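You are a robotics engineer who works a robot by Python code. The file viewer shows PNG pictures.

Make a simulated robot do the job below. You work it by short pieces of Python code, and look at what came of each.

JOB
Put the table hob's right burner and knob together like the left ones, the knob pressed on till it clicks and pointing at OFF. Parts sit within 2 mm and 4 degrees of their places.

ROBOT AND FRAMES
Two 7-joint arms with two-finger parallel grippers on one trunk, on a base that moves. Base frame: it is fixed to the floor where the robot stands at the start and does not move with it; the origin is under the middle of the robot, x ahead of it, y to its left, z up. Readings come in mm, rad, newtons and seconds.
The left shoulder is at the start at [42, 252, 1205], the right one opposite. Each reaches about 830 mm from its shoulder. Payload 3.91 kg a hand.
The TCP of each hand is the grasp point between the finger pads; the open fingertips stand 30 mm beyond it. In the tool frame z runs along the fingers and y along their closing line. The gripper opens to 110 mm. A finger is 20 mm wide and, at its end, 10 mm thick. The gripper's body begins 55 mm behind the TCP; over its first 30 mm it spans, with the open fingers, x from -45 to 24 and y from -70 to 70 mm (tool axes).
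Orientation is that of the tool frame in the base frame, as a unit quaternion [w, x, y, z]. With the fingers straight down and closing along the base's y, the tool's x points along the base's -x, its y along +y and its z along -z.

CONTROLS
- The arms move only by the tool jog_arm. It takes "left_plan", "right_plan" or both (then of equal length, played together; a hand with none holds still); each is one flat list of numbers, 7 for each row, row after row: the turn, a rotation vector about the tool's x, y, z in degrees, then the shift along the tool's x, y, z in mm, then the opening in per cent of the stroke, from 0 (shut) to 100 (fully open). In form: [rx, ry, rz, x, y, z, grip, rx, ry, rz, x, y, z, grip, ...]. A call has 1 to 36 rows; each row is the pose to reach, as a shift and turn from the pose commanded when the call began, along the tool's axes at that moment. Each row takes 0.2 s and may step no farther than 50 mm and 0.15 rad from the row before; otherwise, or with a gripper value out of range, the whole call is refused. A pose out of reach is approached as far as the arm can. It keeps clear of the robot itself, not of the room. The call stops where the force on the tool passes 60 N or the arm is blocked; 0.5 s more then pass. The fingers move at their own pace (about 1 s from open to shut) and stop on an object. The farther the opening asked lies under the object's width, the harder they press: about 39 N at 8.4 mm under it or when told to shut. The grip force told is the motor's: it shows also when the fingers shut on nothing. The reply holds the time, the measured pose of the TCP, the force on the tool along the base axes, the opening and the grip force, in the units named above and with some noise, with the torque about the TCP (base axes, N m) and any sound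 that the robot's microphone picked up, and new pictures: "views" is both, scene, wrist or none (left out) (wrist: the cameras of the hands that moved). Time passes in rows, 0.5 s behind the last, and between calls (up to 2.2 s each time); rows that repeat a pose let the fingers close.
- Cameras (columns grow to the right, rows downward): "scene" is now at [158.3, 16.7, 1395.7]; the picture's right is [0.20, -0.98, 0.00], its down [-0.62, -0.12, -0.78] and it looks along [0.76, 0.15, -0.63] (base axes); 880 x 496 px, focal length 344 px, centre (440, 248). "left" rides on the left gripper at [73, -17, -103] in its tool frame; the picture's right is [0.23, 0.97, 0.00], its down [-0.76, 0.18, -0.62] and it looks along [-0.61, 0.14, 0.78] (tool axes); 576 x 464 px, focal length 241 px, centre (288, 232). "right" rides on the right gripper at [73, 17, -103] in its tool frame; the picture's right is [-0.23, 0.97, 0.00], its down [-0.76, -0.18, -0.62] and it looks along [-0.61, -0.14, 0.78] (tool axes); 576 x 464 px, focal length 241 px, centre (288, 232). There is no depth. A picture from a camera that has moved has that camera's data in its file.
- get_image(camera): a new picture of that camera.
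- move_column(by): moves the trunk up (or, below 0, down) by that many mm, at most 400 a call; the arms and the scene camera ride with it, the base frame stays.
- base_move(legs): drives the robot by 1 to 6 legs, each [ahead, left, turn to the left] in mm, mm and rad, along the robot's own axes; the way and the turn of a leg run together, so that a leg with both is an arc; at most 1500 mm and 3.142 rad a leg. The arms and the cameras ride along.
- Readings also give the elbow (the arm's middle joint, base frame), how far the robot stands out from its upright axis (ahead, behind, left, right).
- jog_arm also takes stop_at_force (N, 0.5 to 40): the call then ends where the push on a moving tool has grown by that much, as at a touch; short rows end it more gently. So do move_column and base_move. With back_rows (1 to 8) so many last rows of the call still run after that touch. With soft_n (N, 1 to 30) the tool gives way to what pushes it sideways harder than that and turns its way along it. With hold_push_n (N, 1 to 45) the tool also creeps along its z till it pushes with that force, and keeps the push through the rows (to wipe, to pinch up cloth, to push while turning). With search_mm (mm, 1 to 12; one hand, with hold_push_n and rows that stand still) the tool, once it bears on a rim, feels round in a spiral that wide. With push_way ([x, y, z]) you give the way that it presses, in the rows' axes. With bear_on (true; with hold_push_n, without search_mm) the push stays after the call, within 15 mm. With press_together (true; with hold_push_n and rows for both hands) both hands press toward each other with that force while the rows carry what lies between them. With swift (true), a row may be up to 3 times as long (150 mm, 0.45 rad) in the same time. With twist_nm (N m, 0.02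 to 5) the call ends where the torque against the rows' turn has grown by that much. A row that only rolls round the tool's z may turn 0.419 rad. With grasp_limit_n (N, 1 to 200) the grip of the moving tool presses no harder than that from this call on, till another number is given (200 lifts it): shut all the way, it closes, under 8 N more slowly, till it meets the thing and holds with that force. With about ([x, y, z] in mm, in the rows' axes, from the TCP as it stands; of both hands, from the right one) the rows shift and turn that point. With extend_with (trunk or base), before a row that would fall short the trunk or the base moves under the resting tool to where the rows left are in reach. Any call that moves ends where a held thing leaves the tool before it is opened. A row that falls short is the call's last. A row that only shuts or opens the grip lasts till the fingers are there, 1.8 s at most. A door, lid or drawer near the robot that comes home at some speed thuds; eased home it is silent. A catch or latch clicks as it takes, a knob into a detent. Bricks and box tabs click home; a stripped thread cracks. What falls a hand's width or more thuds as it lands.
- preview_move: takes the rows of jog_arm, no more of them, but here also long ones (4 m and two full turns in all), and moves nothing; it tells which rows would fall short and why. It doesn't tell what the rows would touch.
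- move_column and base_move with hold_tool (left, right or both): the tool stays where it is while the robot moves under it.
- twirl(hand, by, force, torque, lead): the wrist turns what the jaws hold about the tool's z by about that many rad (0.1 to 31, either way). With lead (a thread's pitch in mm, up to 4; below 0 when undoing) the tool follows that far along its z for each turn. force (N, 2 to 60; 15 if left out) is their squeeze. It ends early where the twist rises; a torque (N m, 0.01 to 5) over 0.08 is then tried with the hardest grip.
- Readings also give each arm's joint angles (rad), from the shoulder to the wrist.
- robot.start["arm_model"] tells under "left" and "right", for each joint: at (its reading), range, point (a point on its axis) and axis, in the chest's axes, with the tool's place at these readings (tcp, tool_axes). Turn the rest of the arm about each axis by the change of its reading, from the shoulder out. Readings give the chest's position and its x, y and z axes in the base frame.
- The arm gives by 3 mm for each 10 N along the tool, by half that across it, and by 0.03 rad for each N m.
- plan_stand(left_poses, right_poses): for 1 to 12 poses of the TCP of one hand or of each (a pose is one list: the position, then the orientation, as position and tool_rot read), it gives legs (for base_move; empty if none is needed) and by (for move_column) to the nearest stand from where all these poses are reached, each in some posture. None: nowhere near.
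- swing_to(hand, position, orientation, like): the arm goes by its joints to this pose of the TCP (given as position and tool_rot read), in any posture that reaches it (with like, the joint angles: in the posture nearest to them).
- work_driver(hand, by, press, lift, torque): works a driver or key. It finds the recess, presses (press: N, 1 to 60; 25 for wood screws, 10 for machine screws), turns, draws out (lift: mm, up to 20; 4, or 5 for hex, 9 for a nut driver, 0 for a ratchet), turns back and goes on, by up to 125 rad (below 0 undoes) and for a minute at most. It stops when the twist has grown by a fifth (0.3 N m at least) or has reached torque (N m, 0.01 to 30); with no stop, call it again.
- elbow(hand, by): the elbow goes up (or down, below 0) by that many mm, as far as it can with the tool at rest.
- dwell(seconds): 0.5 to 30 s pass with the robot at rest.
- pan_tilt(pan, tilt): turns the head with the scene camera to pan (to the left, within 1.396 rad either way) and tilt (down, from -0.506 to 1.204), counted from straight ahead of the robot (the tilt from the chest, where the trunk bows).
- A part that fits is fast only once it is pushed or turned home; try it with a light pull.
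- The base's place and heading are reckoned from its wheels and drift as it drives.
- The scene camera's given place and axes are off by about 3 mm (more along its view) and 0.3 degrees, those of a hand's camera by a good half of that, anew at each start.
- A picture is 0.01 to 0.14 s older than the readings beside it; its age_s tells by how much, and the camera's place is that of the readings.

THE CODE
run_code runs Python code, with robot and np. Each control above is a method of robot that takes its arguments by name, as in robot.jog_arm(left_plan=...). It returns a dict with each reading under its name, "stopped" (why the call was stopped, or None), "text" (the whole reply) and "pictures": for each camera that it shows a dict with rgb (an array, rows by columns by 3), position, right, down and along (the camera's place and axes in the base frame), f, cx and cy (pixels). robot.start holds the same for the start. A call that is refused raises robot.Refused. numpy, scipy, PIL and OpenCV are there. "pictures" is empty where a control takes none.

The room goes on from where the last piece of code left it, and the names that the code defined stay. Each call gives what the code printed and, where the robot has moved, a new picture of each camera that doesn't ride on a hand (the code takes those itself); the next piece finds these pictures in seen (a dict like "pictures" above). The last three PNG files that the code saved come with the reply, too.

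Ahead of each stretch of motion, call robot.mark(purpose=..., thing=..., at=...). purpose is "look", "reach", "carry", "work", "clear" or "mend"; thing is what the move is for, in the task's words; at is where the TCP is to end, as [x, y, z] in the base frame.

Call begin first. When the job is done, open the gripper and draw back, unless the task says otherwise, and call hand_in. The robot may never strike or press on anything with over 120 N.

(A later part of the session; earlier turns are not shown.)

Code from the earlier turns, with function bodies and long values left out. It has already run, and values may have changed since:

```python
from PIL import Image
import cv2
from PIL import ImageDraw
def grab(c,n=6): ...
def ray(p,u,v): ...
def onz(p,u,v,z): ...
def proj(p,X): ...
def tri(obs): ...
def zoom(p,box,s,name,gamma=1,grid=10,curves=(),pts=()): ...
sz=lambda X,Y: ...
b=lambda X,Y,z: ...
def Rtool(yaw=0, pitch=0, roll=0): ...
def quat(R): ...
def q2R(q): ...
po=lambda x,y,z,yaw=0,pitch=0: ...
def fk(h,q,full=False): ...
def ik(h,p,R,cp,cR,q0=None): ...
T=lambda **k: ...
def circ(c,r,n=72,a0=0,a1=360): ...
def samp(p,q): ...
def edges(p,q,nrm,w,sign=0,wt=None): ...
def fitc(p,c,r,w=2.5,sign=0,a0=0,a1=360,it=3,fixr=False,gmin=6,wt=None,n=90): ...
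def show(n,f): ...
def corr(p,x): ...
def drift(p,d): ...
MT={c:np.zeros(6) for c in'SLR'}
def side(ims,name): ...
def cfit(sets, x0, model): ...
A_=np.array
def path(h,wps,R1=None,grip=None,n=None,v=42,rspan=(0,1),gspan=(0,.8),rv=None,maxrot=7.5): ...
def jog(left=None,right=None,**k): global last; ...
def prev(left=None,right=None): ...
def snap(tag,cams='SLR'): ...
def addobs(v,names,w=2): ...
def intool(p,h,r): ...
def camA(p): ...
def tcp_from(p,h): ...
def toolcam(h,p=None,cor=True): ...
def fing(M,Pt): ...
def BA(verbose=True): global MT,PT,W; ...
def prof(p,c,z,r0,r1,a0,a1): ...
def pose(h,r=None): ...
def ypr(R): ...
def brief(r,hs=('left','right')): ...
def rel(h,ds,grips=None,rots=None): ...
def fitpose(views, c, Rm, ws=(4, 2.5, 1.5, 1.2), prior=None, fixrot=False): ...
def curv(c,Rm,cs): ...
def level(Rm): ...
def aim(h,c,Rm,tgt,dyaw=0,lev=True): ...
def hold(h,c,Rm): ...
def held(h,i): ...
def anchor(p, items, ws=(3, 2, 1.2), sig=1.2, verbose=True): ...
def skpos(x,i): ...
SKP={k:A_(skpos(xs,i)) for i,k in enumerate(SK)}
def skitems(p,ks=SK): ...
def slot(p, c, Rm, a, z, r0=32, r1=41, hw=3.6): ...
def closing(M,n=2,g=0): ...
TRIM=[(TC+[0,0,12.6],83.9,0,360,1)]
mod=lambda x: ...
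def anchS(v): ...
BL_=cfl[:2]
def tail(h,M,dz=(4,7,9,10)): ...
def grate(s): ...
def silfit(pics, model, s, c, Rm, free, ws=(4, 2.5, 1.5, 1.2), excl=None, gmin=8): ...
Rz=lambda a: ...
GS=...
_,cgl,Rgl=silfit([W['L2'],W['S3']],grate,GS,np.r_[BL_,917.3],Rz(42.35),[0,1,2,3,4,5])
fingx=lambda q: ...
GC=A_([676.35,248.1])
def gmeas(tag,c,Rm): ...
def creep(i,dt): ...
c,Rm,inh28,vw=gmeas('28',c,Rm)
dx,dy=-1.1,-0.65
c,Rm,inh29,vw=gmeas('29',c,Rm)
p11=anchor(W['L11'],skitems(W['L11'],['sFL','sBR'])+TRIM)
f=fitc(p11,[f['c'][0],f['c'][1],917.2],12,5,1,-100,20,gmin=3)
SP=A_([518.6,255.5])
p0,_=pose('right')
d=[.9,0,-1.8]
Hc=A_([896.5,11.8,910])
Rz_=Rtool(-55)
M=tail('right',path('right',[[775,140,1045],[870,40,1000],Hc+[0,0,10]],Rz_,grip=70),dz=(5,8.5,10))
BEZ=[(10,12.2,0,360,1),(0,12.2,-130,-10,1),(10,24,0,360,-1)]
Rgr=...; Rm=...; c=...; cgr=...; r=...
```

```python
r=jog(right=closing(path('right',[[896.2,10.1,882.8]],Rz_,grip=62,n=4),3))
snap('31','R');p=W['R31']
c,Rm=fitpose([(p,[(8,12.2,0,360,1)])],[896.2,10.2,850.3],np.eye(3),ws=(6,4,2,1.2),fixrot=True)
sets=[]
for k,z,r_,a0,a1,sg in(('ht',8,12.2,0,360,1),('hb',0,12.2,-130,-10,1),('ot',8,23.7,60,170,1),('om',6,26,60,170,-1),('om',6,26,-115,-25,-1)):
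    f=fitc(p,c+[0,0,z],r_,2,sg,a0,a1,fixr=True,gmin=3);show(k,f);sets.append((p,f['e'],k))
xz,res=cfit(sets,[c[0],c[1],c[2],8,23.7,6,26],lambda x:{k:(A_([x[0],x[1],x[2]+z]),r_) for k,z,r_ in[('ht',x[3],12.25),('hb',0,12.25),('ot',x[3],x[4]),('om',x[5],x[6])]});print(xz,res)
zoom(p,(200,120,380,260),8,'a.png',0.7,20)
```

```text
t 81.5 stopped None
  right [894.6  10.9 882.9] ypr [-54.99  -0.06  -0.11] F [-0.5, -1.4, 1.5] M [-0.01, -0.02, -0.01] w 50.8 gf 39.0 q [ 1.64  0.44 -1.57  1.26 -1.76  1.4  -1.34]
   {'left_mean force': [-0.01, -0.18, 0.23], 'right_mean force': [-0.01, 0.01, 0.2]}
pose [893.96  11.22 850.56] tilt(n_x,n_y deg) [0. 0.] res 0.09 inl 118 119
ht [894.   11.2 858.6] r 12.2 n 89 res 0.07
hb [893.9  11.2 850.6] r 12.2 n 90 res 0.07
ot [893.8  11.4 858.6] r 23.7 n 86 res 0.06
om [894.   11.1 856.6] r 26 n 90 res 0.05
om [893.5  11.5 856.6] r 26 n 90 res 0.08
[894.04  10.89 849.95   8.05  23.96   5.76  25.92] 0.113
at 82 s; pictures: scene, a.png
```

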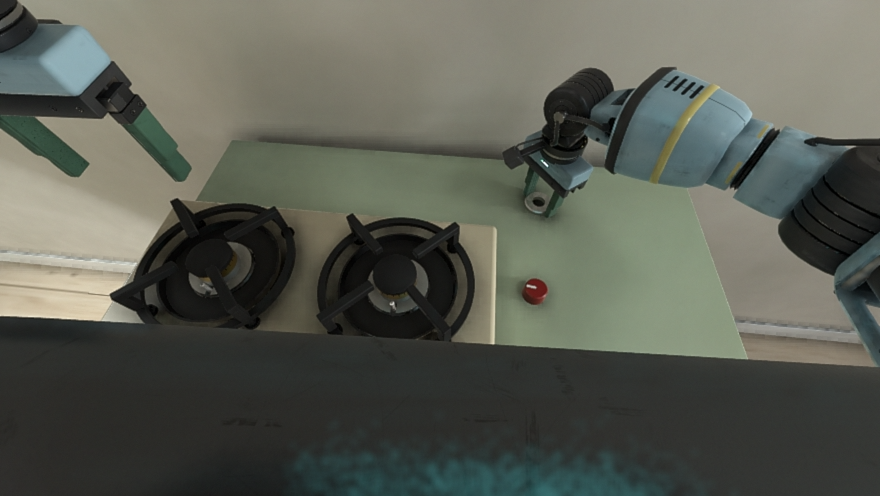

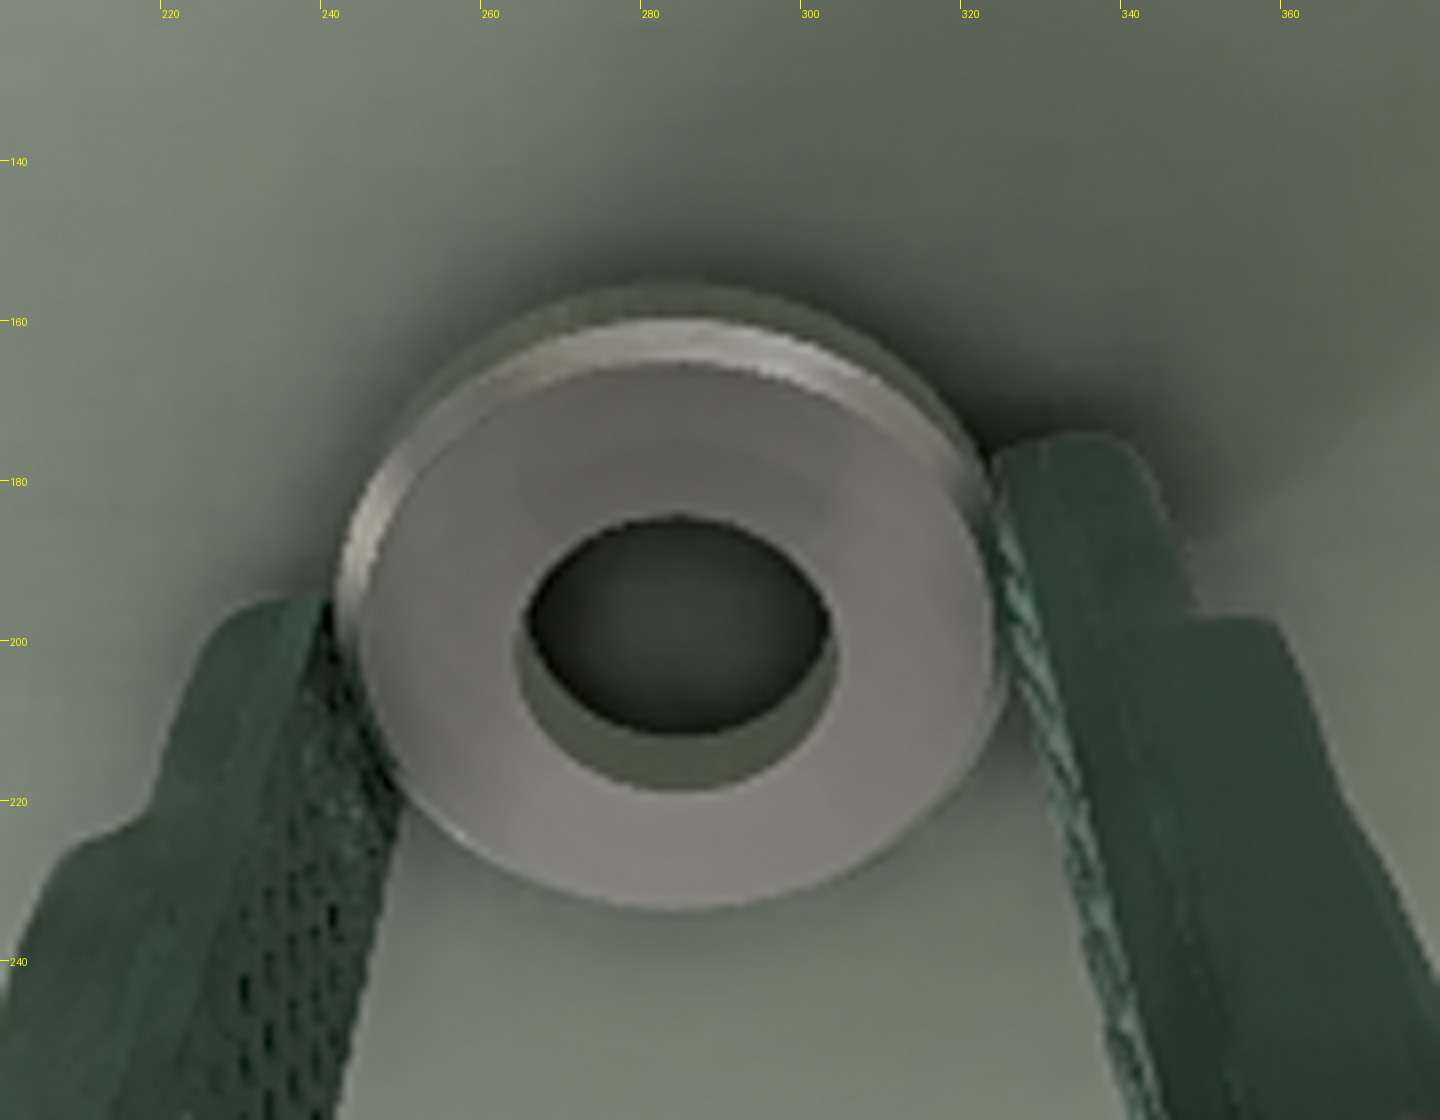

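```python
BEZ=[(8,12.2,0,360,1),(0,12.2,-130,-10,1),(8,23.85,60,170,1),(5.8,25.85,60,170,-1),(5.8,25.85,-115,-25,-1)]
c,Rm=fitpose([(p,BEZ)],c,Rm,ws=(2,1.2),fixrot=True);inh=hold('right',c,Rm);print(inh[0])
p0,_=pose('right');T1=np.r_[SP,933]-Rz_@inh[0]
M=tail('right',path('right',[p0+[-8,3,60],[770,60,1030],[600,160,1045],T1+[4,-12,55],T1+[0,0,14]],Rz_,v=44),dz=(6,11,14))
print(len(M));r=prev(right=M)
if 'every row' in r['text']:
    robot.mark(purpose='carry',thing="right knob's bezel",at=(T1-[0,0,14]).tolist())
    r=jog(right=M);snap('32','R')
    c,Rm=held('right',inh);print(c)
    zoom(W['R32'],(0,0,576,300),3,'a.png',0.7,20,curves=[grate(GS)[0]@Rgr.T+cgr])
    zoom(W['R32'],(235,145,335,245),14,'b.png',0.7,10,curves=[circ(np.r_[SP,927],10.7),circ(np.r_[SP,939],3,24)])
```

```text
pose [893.96  11.18 850.48] tilt(n_x,n_y deg) [0. 0.] res 0.1 inl 258 259
[ 0.55523311 -0.25295738 32.37539556]
21
every row is in reach
t 86.2 stopped None
  right [518.5 255.  965.1] ypr [-54.94  -0.06  -0.07] F [-0.1, -0.3, -0.4] M [0.01, 0.0, -0.05] w 50.8 gf 39.2 q [ 1.77 -0.15 -1.68  2.1  -1.72  1.55  0.07]
[517.87948009 255.35735541 932.77084162]
at 86 s; pictures: scene, a.png, b.png
```

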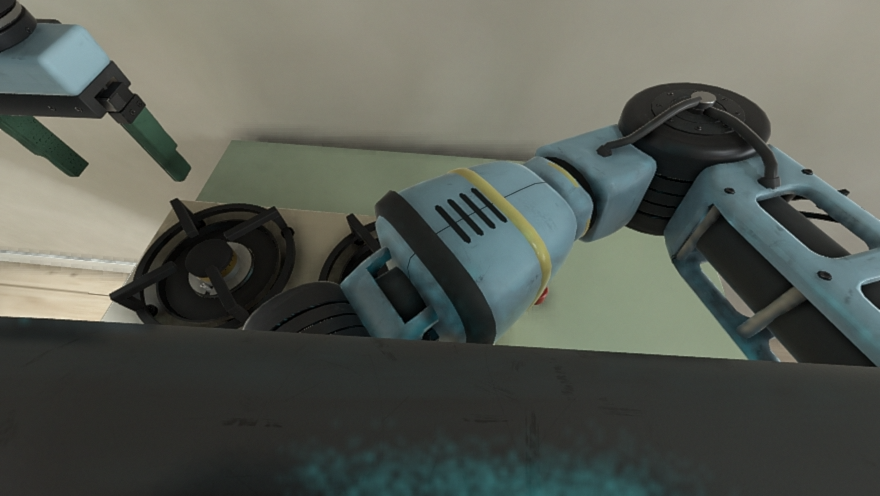

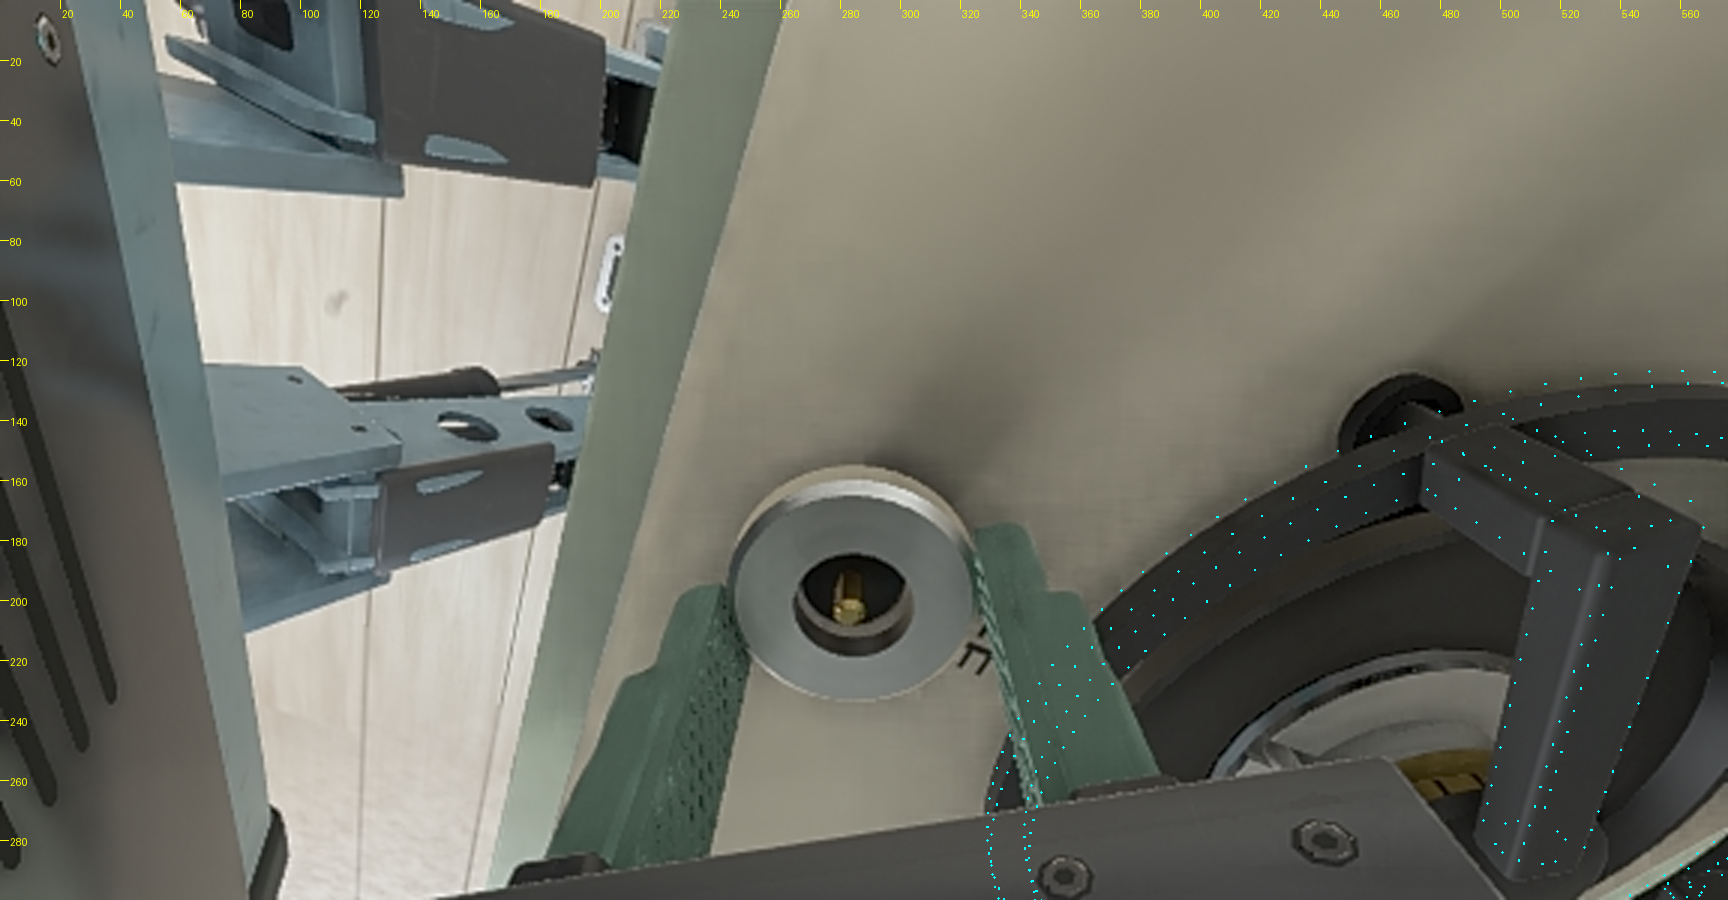

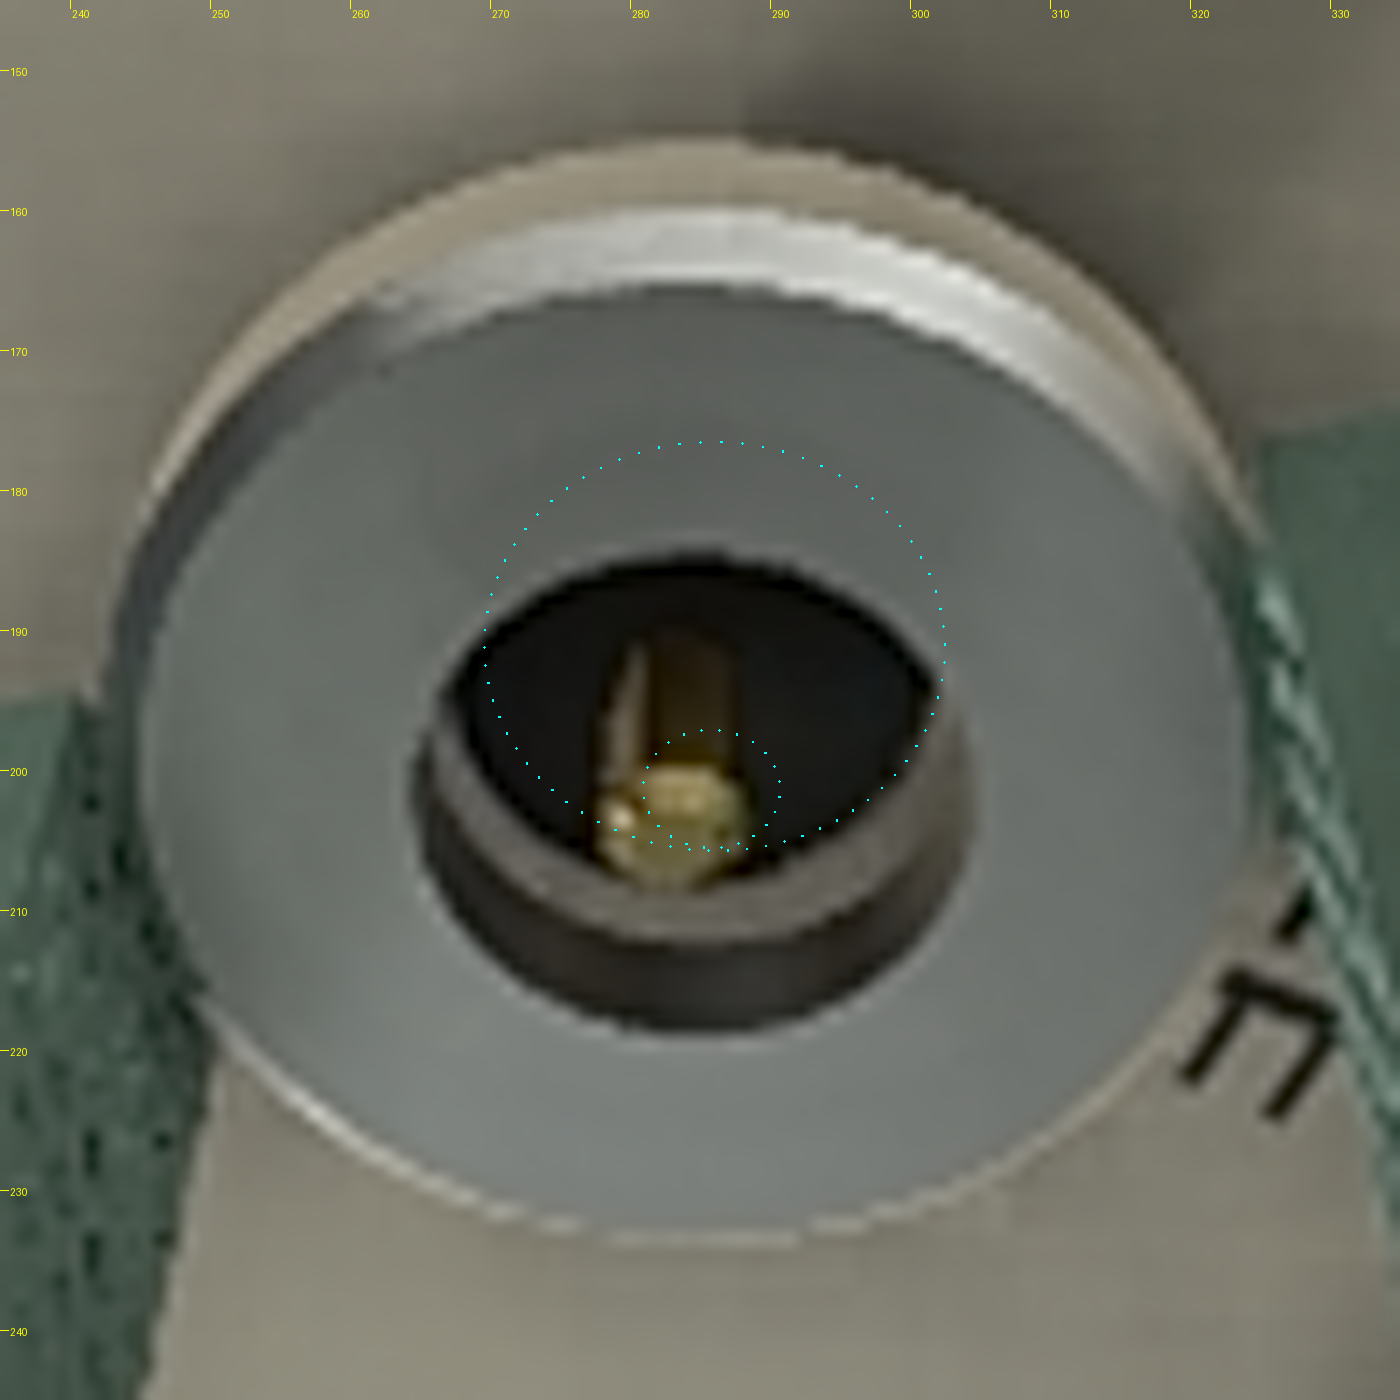

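```python
fx2=lambda q:(q[:,0]<372)|(q[:,1]>245)
def anchG(v):
    p=dict(W[v]);_,c_,_=silfit([p],grate,GS,cgr,Rgr,[0,1,2],ws=(7,4,2,1.2),excl=[fx2],gmin=14)
    p['position']=p['position']+cgr-c_;print('shift',(cgr-c_).round(2));return p
p=anchG('R32')
c1,Rm1=fitpose([(p,[(8,12.2,0,360,1),(8,23.85,60,170,1),(5.8,25.85,60,150,-1)])],c+p['position']-W['R32']['position'],Rm,ws=(2,1.2),fixrot=True);print(c+p['position']-W['R32']['position'])
show('socket',fitc(p,np.r_[SKP['sFL'],917.4],9.66,3,1,120,230,fixr=True));print(SKP['sFL'])
show('boss far',fitc(p,np.r_[SP,926],11.9,3,1,-115,-25,fixr=True))
show('boss far',fitc(p,np.r_[SP,927],10.8,3,1,-115,-25,fixr=True))
print('spindle top',onz(p,283,204.8,939.3))
```

```text
sil [672.66 246.13 919.66] ZYX [-4.753e+01  1.000e-02 -1.000e-01]  res 0.11 18 19
shift [ 2.82  2.35 -3.44]
pose [520.72 257.64 929.17] tilt(n_x,n_y deg) [-0.03 -0.02] res 0.1 inl 170 170
[520.70296347 257.70523382 929.32803365]
socket [607.5 325.1 917.4] r 9.66 n 90 res 0.06
[606.75463202 324.4384126 ]
boss far [519.9 258.1 926. ] r 11.9 n 90 res 0.23
boss far [520.1 257.5 927. ] r 10.8 n 90 res 0.15
spindle top [519.92821491 257.14151324 939.3       ]
at 86 s; pictures: none, as the robot has not moved
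```

```python
dx,dy=-0.6,-0.55
r=jog(right=rel('right',[[dx,dy,-z] for z in(1,2.5,4.5,7,9.5,12,13.8,15)]),stop_at_force=12)
snap('33','R');c,Rm=held('right',inh);print(c)
p=anchG('R33')
c1,Rm1=fitpose([(p,[(8,23.85,60,170,1),(5.8,25.85,60,150,-1),(5.8,25.85,-115,-25,0)])],c+p['position']-W['R33']['position'],Rm,ws=(2,1.2),fixrot='z')
zoom(W['R33'],(235,150,335,250),14,'b.png',0.6,10)
```

```text
t 88.0 stopped None
  right [518.7 254.  952.4] ypr [-5.495e+01 -1.400e-01 -4.000e-02] F [-0.8, -0.4, 2.8] M [-0.05, 0.04, 0.0] w 50.8 gf 39.0 q [ 1.75 -0.15 -1.71  2.09 -1.75  1.53  0.07]
[518.12420236 254.34802082 920.06283395]
sil [672.83 247.07 919.73] ZYX [-4.753e+01  1.000e-02 -1.000e-01]  res 0.06 11 11
shift [ 2.65  1.41 -3.51]
pose [520.77 255.74 916.55] tilt(n_x,n_y deg) [-0.01 -0.1 ] res 0.19 inl 79 87
at 88 s; pictures: scene, b.png
```

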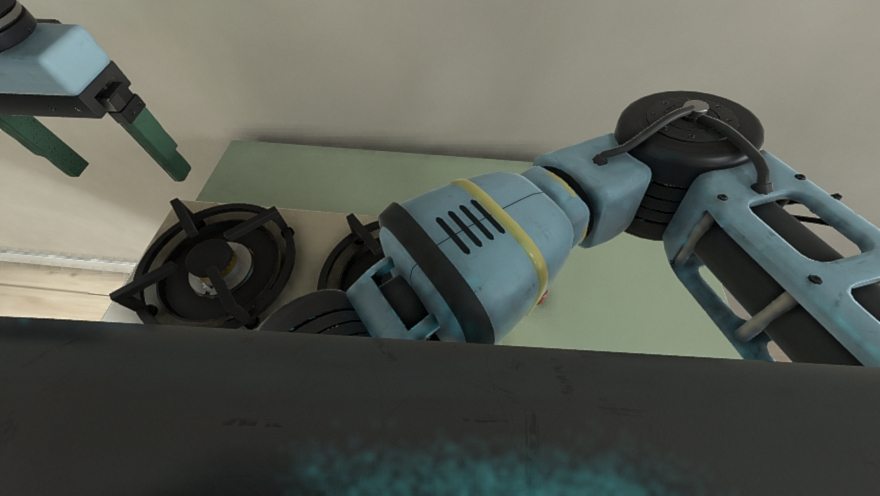

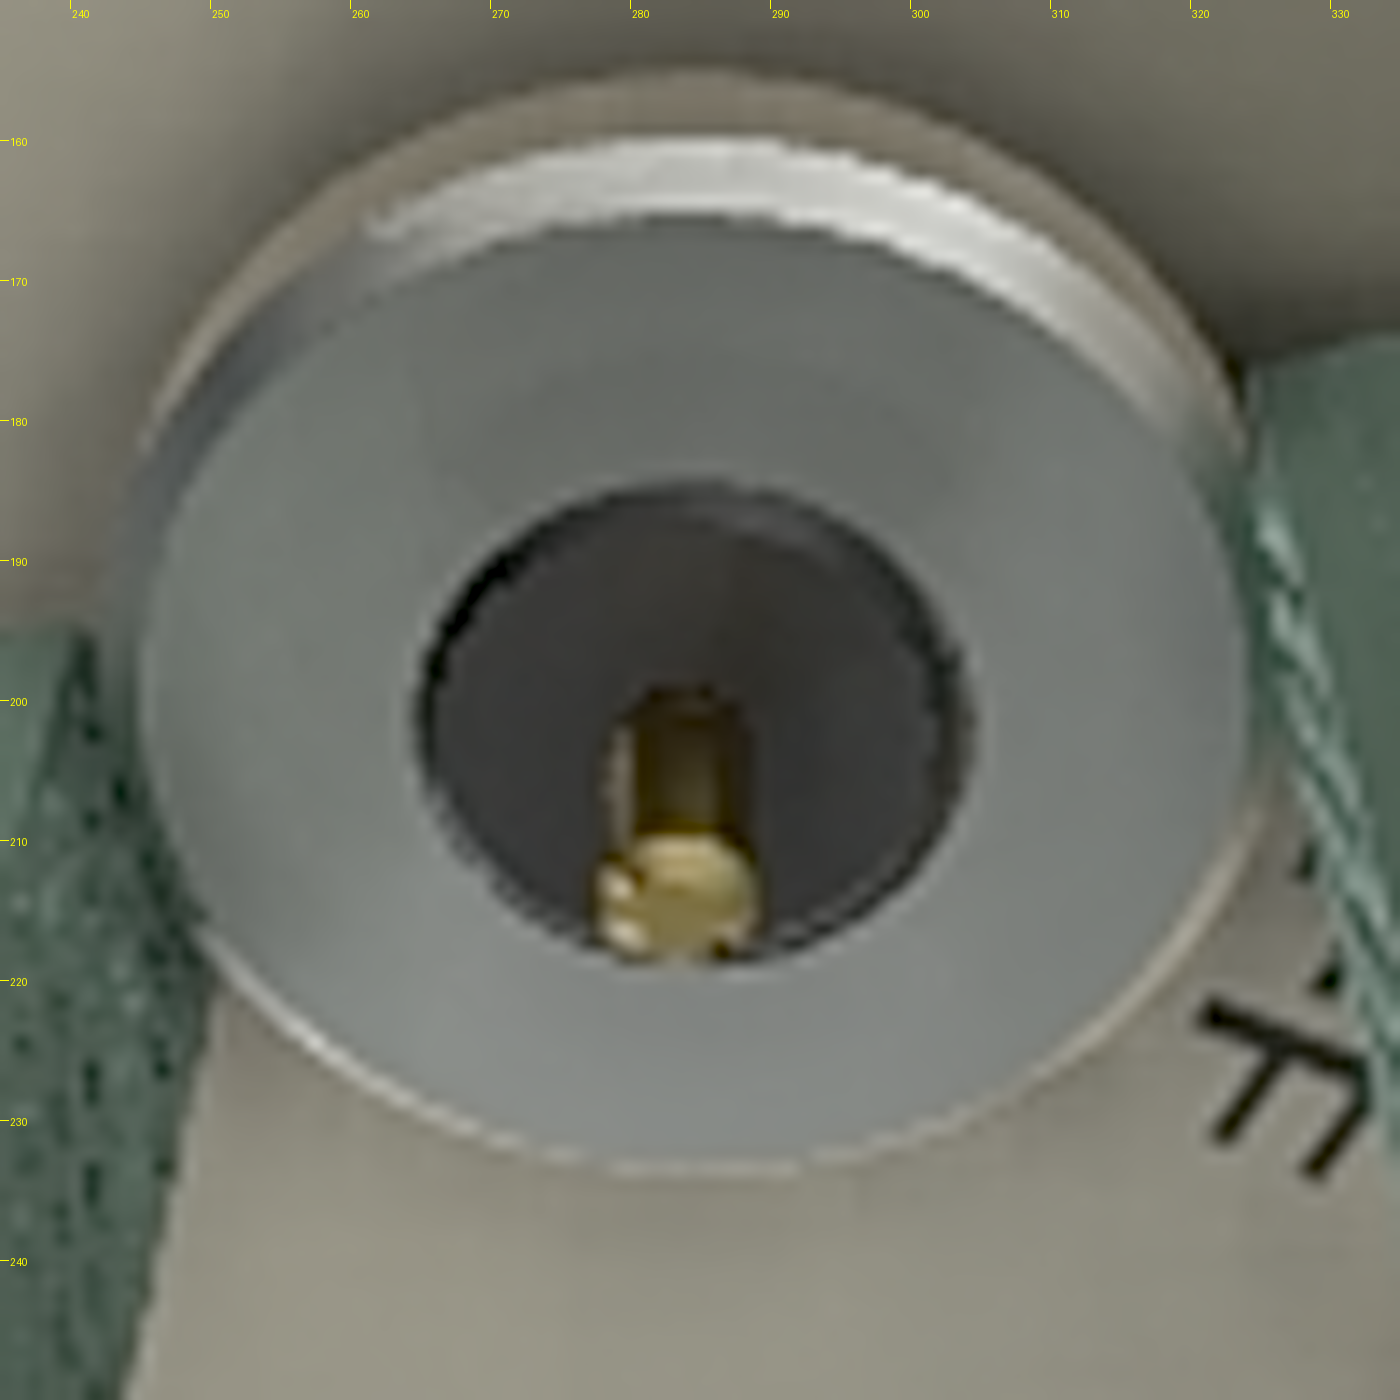

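```python
def rect(p,c,half,n=600,gamma=.7,yaw=0):
    g=(np.arange(n)+.5)/n*2*half-half;X=np.stack(np.broadcast_arrays(-g[:,None],-g[None,:],0.),-1)@Rz(yaw).T+c
    a=samp(p,proj(p,X));im=Image.fromarray((255*(np.clip(a,0,255)/255)**gamma).astype(np.uint8));d=ImageDraw.Draw(im)
    for k in range(0,n,12):d.point([(n//2,k),(k,n//2)],fill='cyan')
    return im
P33=corr(grab('right',24),MT['R'])
c33=onz(P33,283.3,214.3,942.3)
side([rect(P33,c33,7),rect(W['R32'],onz(W['R32'],283,204.6,942.3),7),rect(p11,onz(p11,570.3,30.2,939.3),7)],'a.png')
RED=[-1,1,0];KN=A_([712,36,873.]);sets=[]
kv={'S9':(536.7,289),'S30':(536.7,289),'R2':(267.2,158.7),'L2':(54,42),'L6':(101,162.5),'R16':(103,220.5),'S0':(481.3,277.5)}
KN=tri([(W[v],*uv) for v,uv in kv.items()]);print(KN);KN=KN[0]
for v in list(kv)+['R3']:
    pp=W[v];az=np.degrees(np.arctan2(*(KN-pp['position'])[1::-1]))
    if v!='R3':
        sets.append((pp,fitc(pp,KN-[0,0,1.5],18.5,3,0,az-70,az+70,wt=RED)['e'],'t'))
        if v!='R16':sets.append((pp,fitc(pp,[KN[0],KN[1],848],18.5,3,0,az+110,az+250,wt=RED)['e'],'b'))
xn,res=cfit(sets,[KN[0],KN[1],873,848,18.5,18.5],lambda x:{'t':(A_(x[:3]),x[4]),'b':(A_([x[0],x[1],x[3]]),x[5])});print(xn,res)
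def pointer(p,c,Rm=np.eye(3),rmax=17):
    g=np.arange(-18,18,.1);X,Y=np.meshgrid(g,g);Pn=np.stack([X,Y,0*X],-1)
    a=samp(p,proj(p,Pn@Rm.T+c))[...,1:].mean(-1);ins=np.hypot(X,Y)<rmax
    bg=np.median(a[ins]);m=(a>(bg+np.percentile(a[ins],99))/2)&ins
    n_,lab,st,_=cv2.connectedComponentsWithStats(m.astype(np.uint8));m=lab==1+st[1:,4].argmax()
    Q=np.c_[X[m],Y[m]];mu=Q.mean(0);u=np.linalg.svd(Q-mu,full_matrices=False)[2][0];u*=np.sign(u@mu)
    a1,a2=np.degrees(np.arctan2(u[1],u[0])),np.degrees(np.arctan2(mu[1],mu[0]))
    print('pointer axis',round(a1,1),'centroid dir',round(a2,1),'r',np.hypot(*mu).round(1),'len',np.ptp(Q@u).round(1));return a1,a2
for v in('R3','L6','R16','R20','L2','R2'):print(v,end=' ');pointer(W[v],A_([xn[0],xn[1],xn[2]+1]))
cl=onz(p11,547.7,311.3,955);print(cl);pointer(p11,cl)
```

```text
(array([707.2,  35.9, 869.9]), [array([0. , 0.2]), array([-0.5, -0.2]), array([-0.4, -0. ]), array([-0.5, -0.3]), array([ 1.3, -0.1]), array([0.4, 0.2]), array([ 0.3, -0.2])])
[707.69  35.39 870.28 848.6   17.08  18.79] 0.144
R3 pointer axis 79.3 centroid dir 76.1 r 9.4 len 14.9
L6 pointer axis 79.3 centroid dir 76.2 r 9.0 len 15.5
R16 pointer axis 79.7 centroid dir 72.0 r 7.6 len 16.0
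R20 pointer axis 79.3 centroid dir 73.3 r 6.8 len 16.1
L2 pointer axis 79.6 centroid dir 76.9 r 8.8 len 15.7
R2 pointer axis 78.9 centroid dir 77.9 r 9.1 len 15.5
[534.71840796 501.46317493 955.        ]
pointer axis -104.7 centroid dir 166.6 r 15.1 len 24.8
at 88 s; pictures: a.png
```

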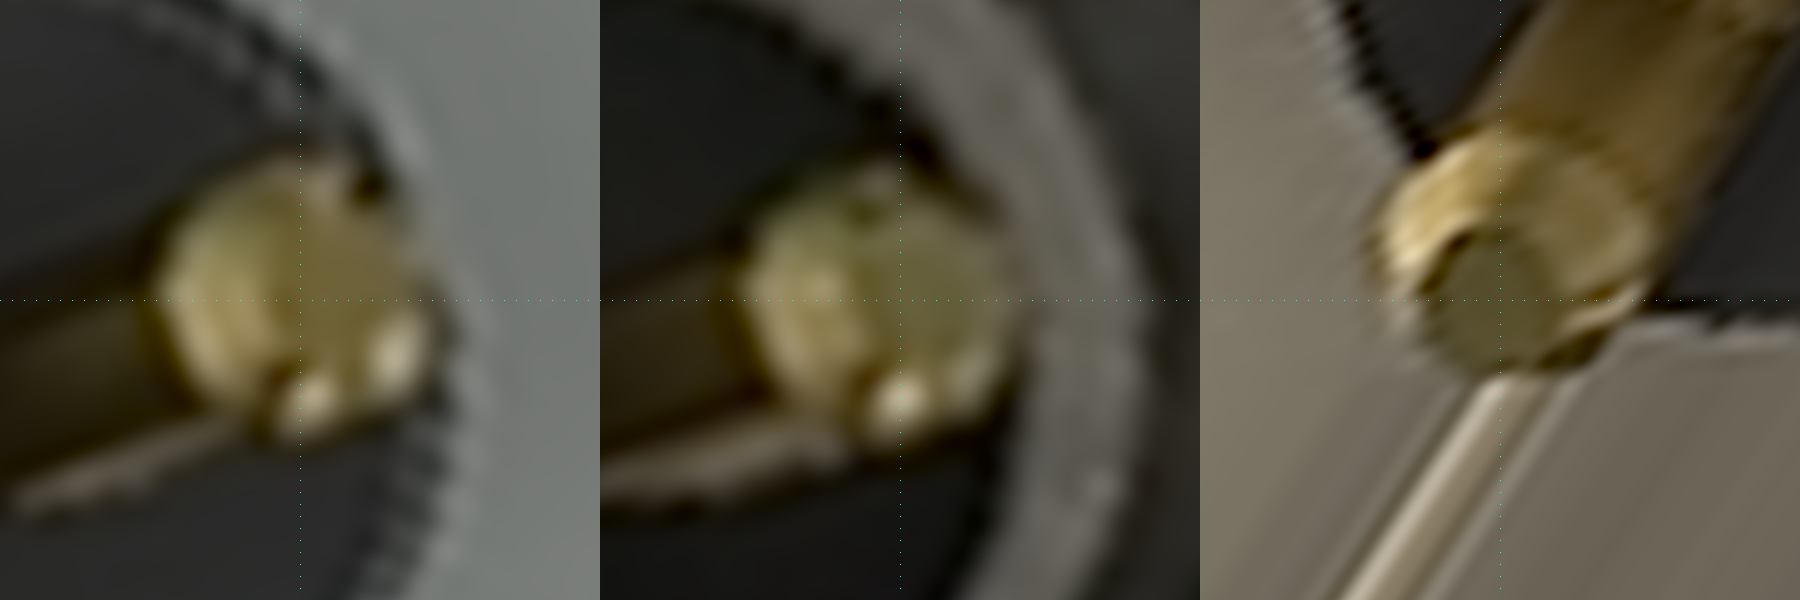

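```python
p0,_=pose('right')
robot.mark(purpose='clear',thing="right knob's bezel",at=(p0+[0,0,32]).tolist())
r=jog(right=rel('right',[[0,0,0],[0,0,5],[0,0,18],[0,0,34]],[64,66,66,66]))
snap('34','R')
KN=A_([707.7,35.4]);Rk=Rtool(27);Hc=np.r_[KN,918]
M=tail('right',path('right',[[535,205,1035],[600,95,1040],[690,40,985],Hc+[0,0,10]],Rk,grip=56,rspan=(.15,.98)),dz=(5,8.5,10))
print(len(M));r=prev(right=M)
if 'every row' in r['text']:
    robot.mark(purpose='reach',thing="right knob",at=[707.7,35.4,886])
    r=jog(right=M);snap('35','R')
    zoom(W['R35'],(220,130,350,250),10,'a.png',0.7,10,curves=[circ(np.r_[KN,872],17),circ(np.r_[KN,850],18.5)])
zoom(W['R34'],(235,125,335,225),14,'b.png',0.6,10)
```

```text
t 89.5 stopped None
  right [516.2 252.8 984.9] ypr [-5.501e+01 -1.000e-01 -5.000e-02] F [-0.8, -0.3, -0.6] M [-0.04, -0.02, -0.02] w 66.9 gf 0.0 q [ 1.8  -0.15 -1.63  2.12 -1.68  1.58  0.08]
21
every row is in reach
t 94.1 stopped None
  right [711.9  37.5 916.8] ypr [27.11  0.06 -0.25] F [0.4, -0.5, 0.7] M [0.01, -0.01, 0.0] w 57.9 gf 0.1 q [ 1.65  0.66 -1.62  2.08 -1.84  1.5  -2.18]
at 94 s; pictures: scene, a.png, b.png
```

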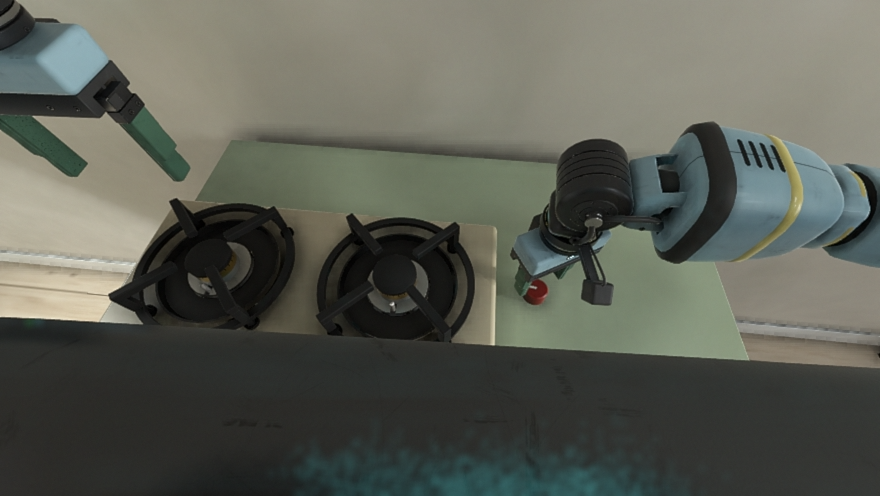

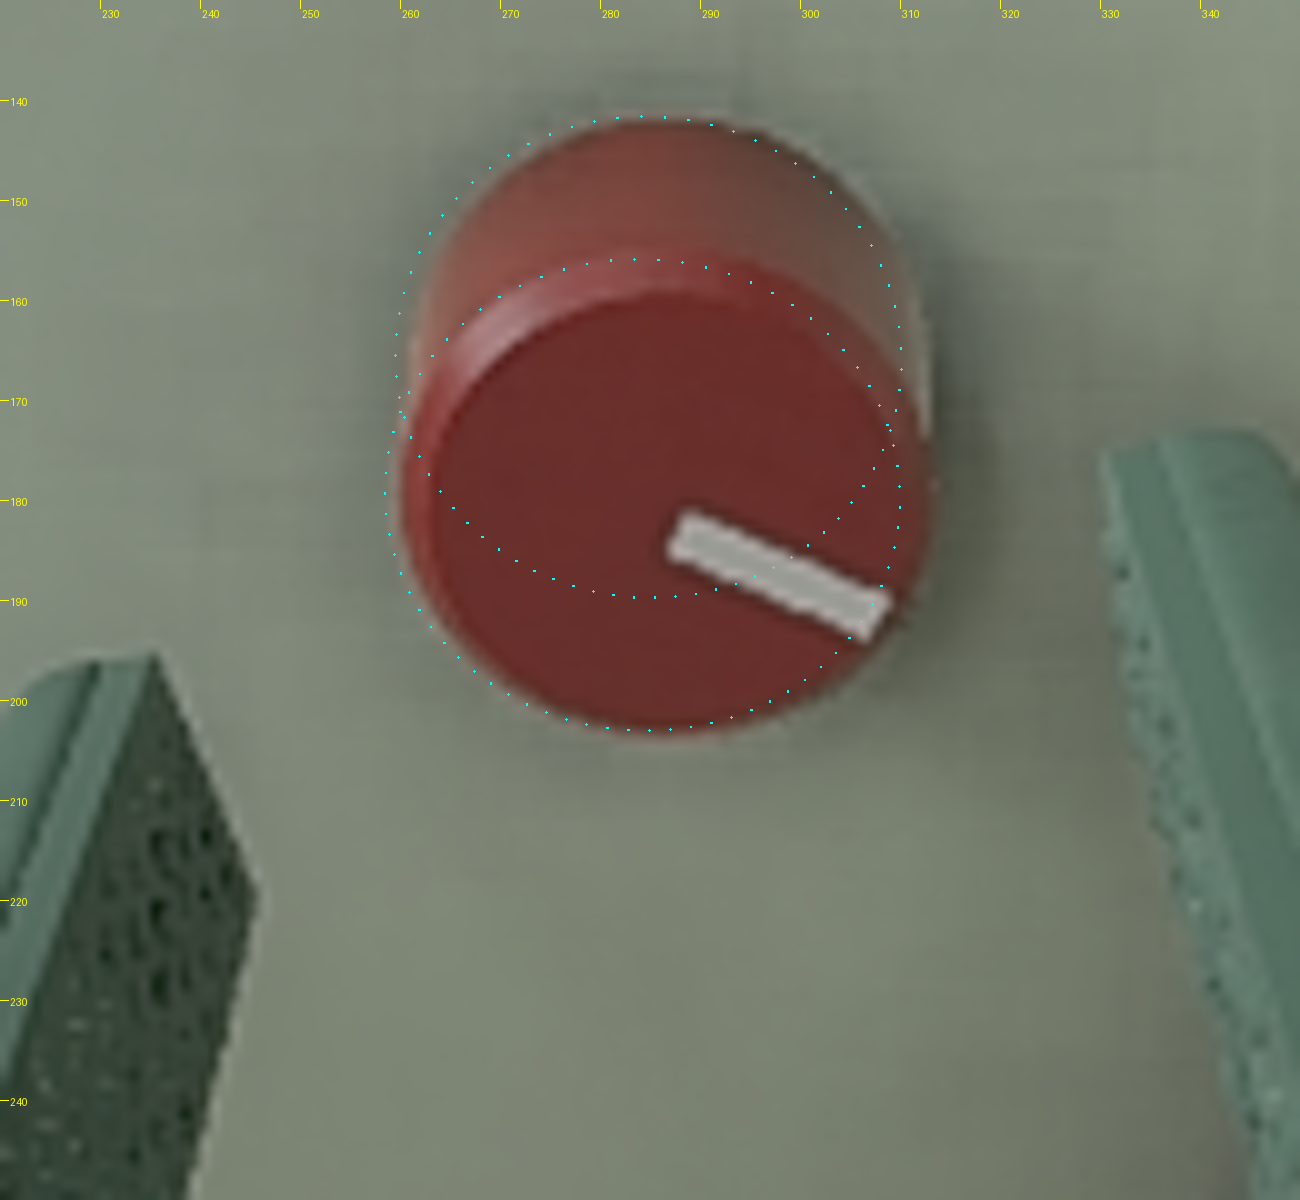

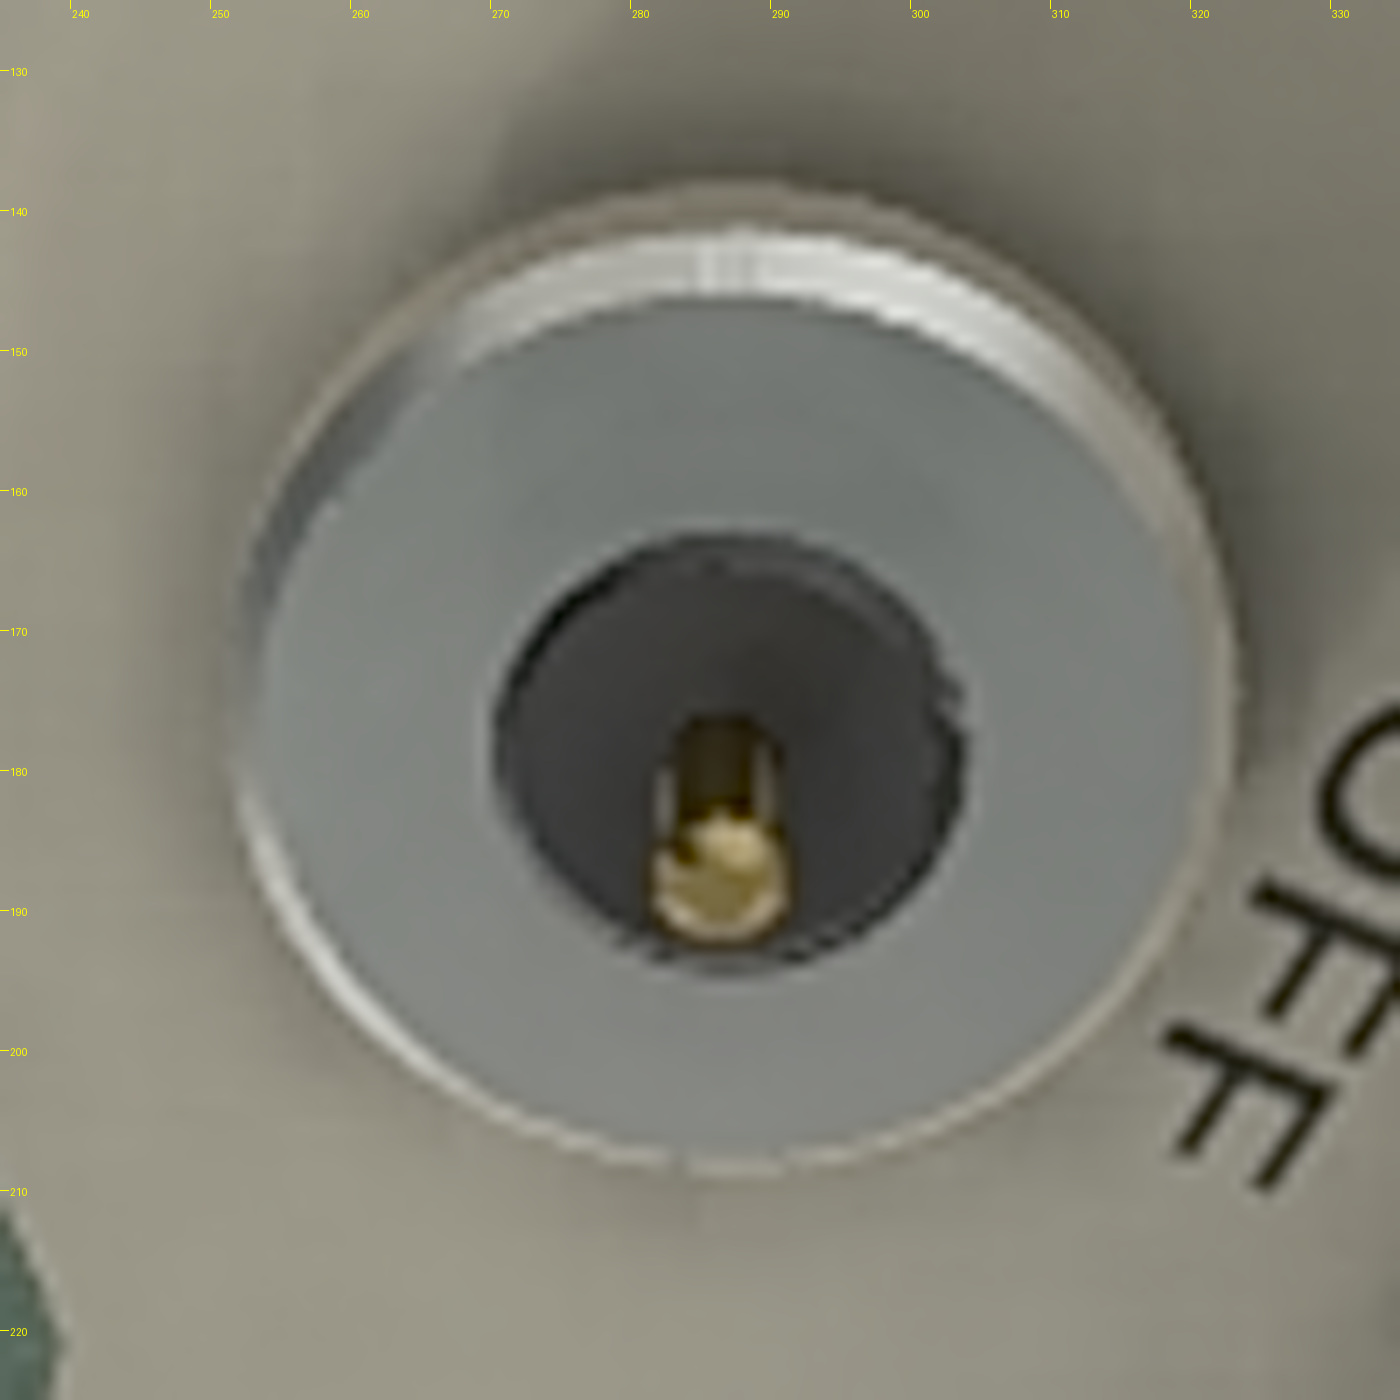

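```python
p=W['R35'];c0=onz(p,286.7,182,873);sets=[]
for k,z,r_,a0,a1,kw in(('t',873,15.7,130,260,dict(sign=1)),('s',871,17.5,-70,90,dict(wt=RED)),('s',871,17.5,130,260,dict(wt=RED)),('b',849.5,18.5,130,260,dict(wt=RED))):
    f=fitc(p,[c0[0],c0[1],z],r_,2.5,a0=a0,a1=a1,fixr=True,gmin=3,**kw);show(k,f);sets.append((p,f['e'],k))
kmod=lambda x:{k:(A_([x[0],x[1],z]),r_) for k,z,r_ in[('t',x[2]+2,x[5]),('s',x[2],x[3]),('b',x[6],x[4])]}
xk,res=cfit(sets,[c0[0],c0[1],871,17.5,18.5,15.7],lambda x:kmod(np.r_[x,849.5]));print(xk,res)
p0,_=pose('right');est=(p0[:2]+[709.7,36.7])/2;d=xk[:2]-est;print(d)
r=jog(right=closing(path('right',[np.r_[p0[:2]+d,885]],Rk,grip=50,n=4),3))
snap('36','R');p=W['R36']
zoom(p,(220,150,350,260),10,'a.png',0.7,10)
```

```text
t [707.8  37.1 873. ] r 15.7 n 82 res 0.06
s [707.9  36.8 871. ] r 17.5 n 84 res 0.07
s [707.5  37.1 871. ] r 17.5 n 60 res 0.06
b [707.6  37.  849.5] r 18.5 n 90 res 0.07
[707.86  37.01 870.69  17.74  18.73  15.66] 0.088
[-2.93443978 -0.10342702]
t 96.2 stopped None
  right [708.7  37.7 886.7] ypr [27.08  0.06 -0.16] F [-0.1, 0.5, -0.7] M [-0.01, 0.02, -0.01] w 35.1 gf 38.8 q [ 1.6   0.65 -1.67  2.05 -1.9   1.44 -2.18]
   {'left_mean force': [-0.07, 0.01, -0.13], 'right_mean force': [-0.02, -0.07, 0.04]}
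at 96 s; pictures: scene, a.png
```

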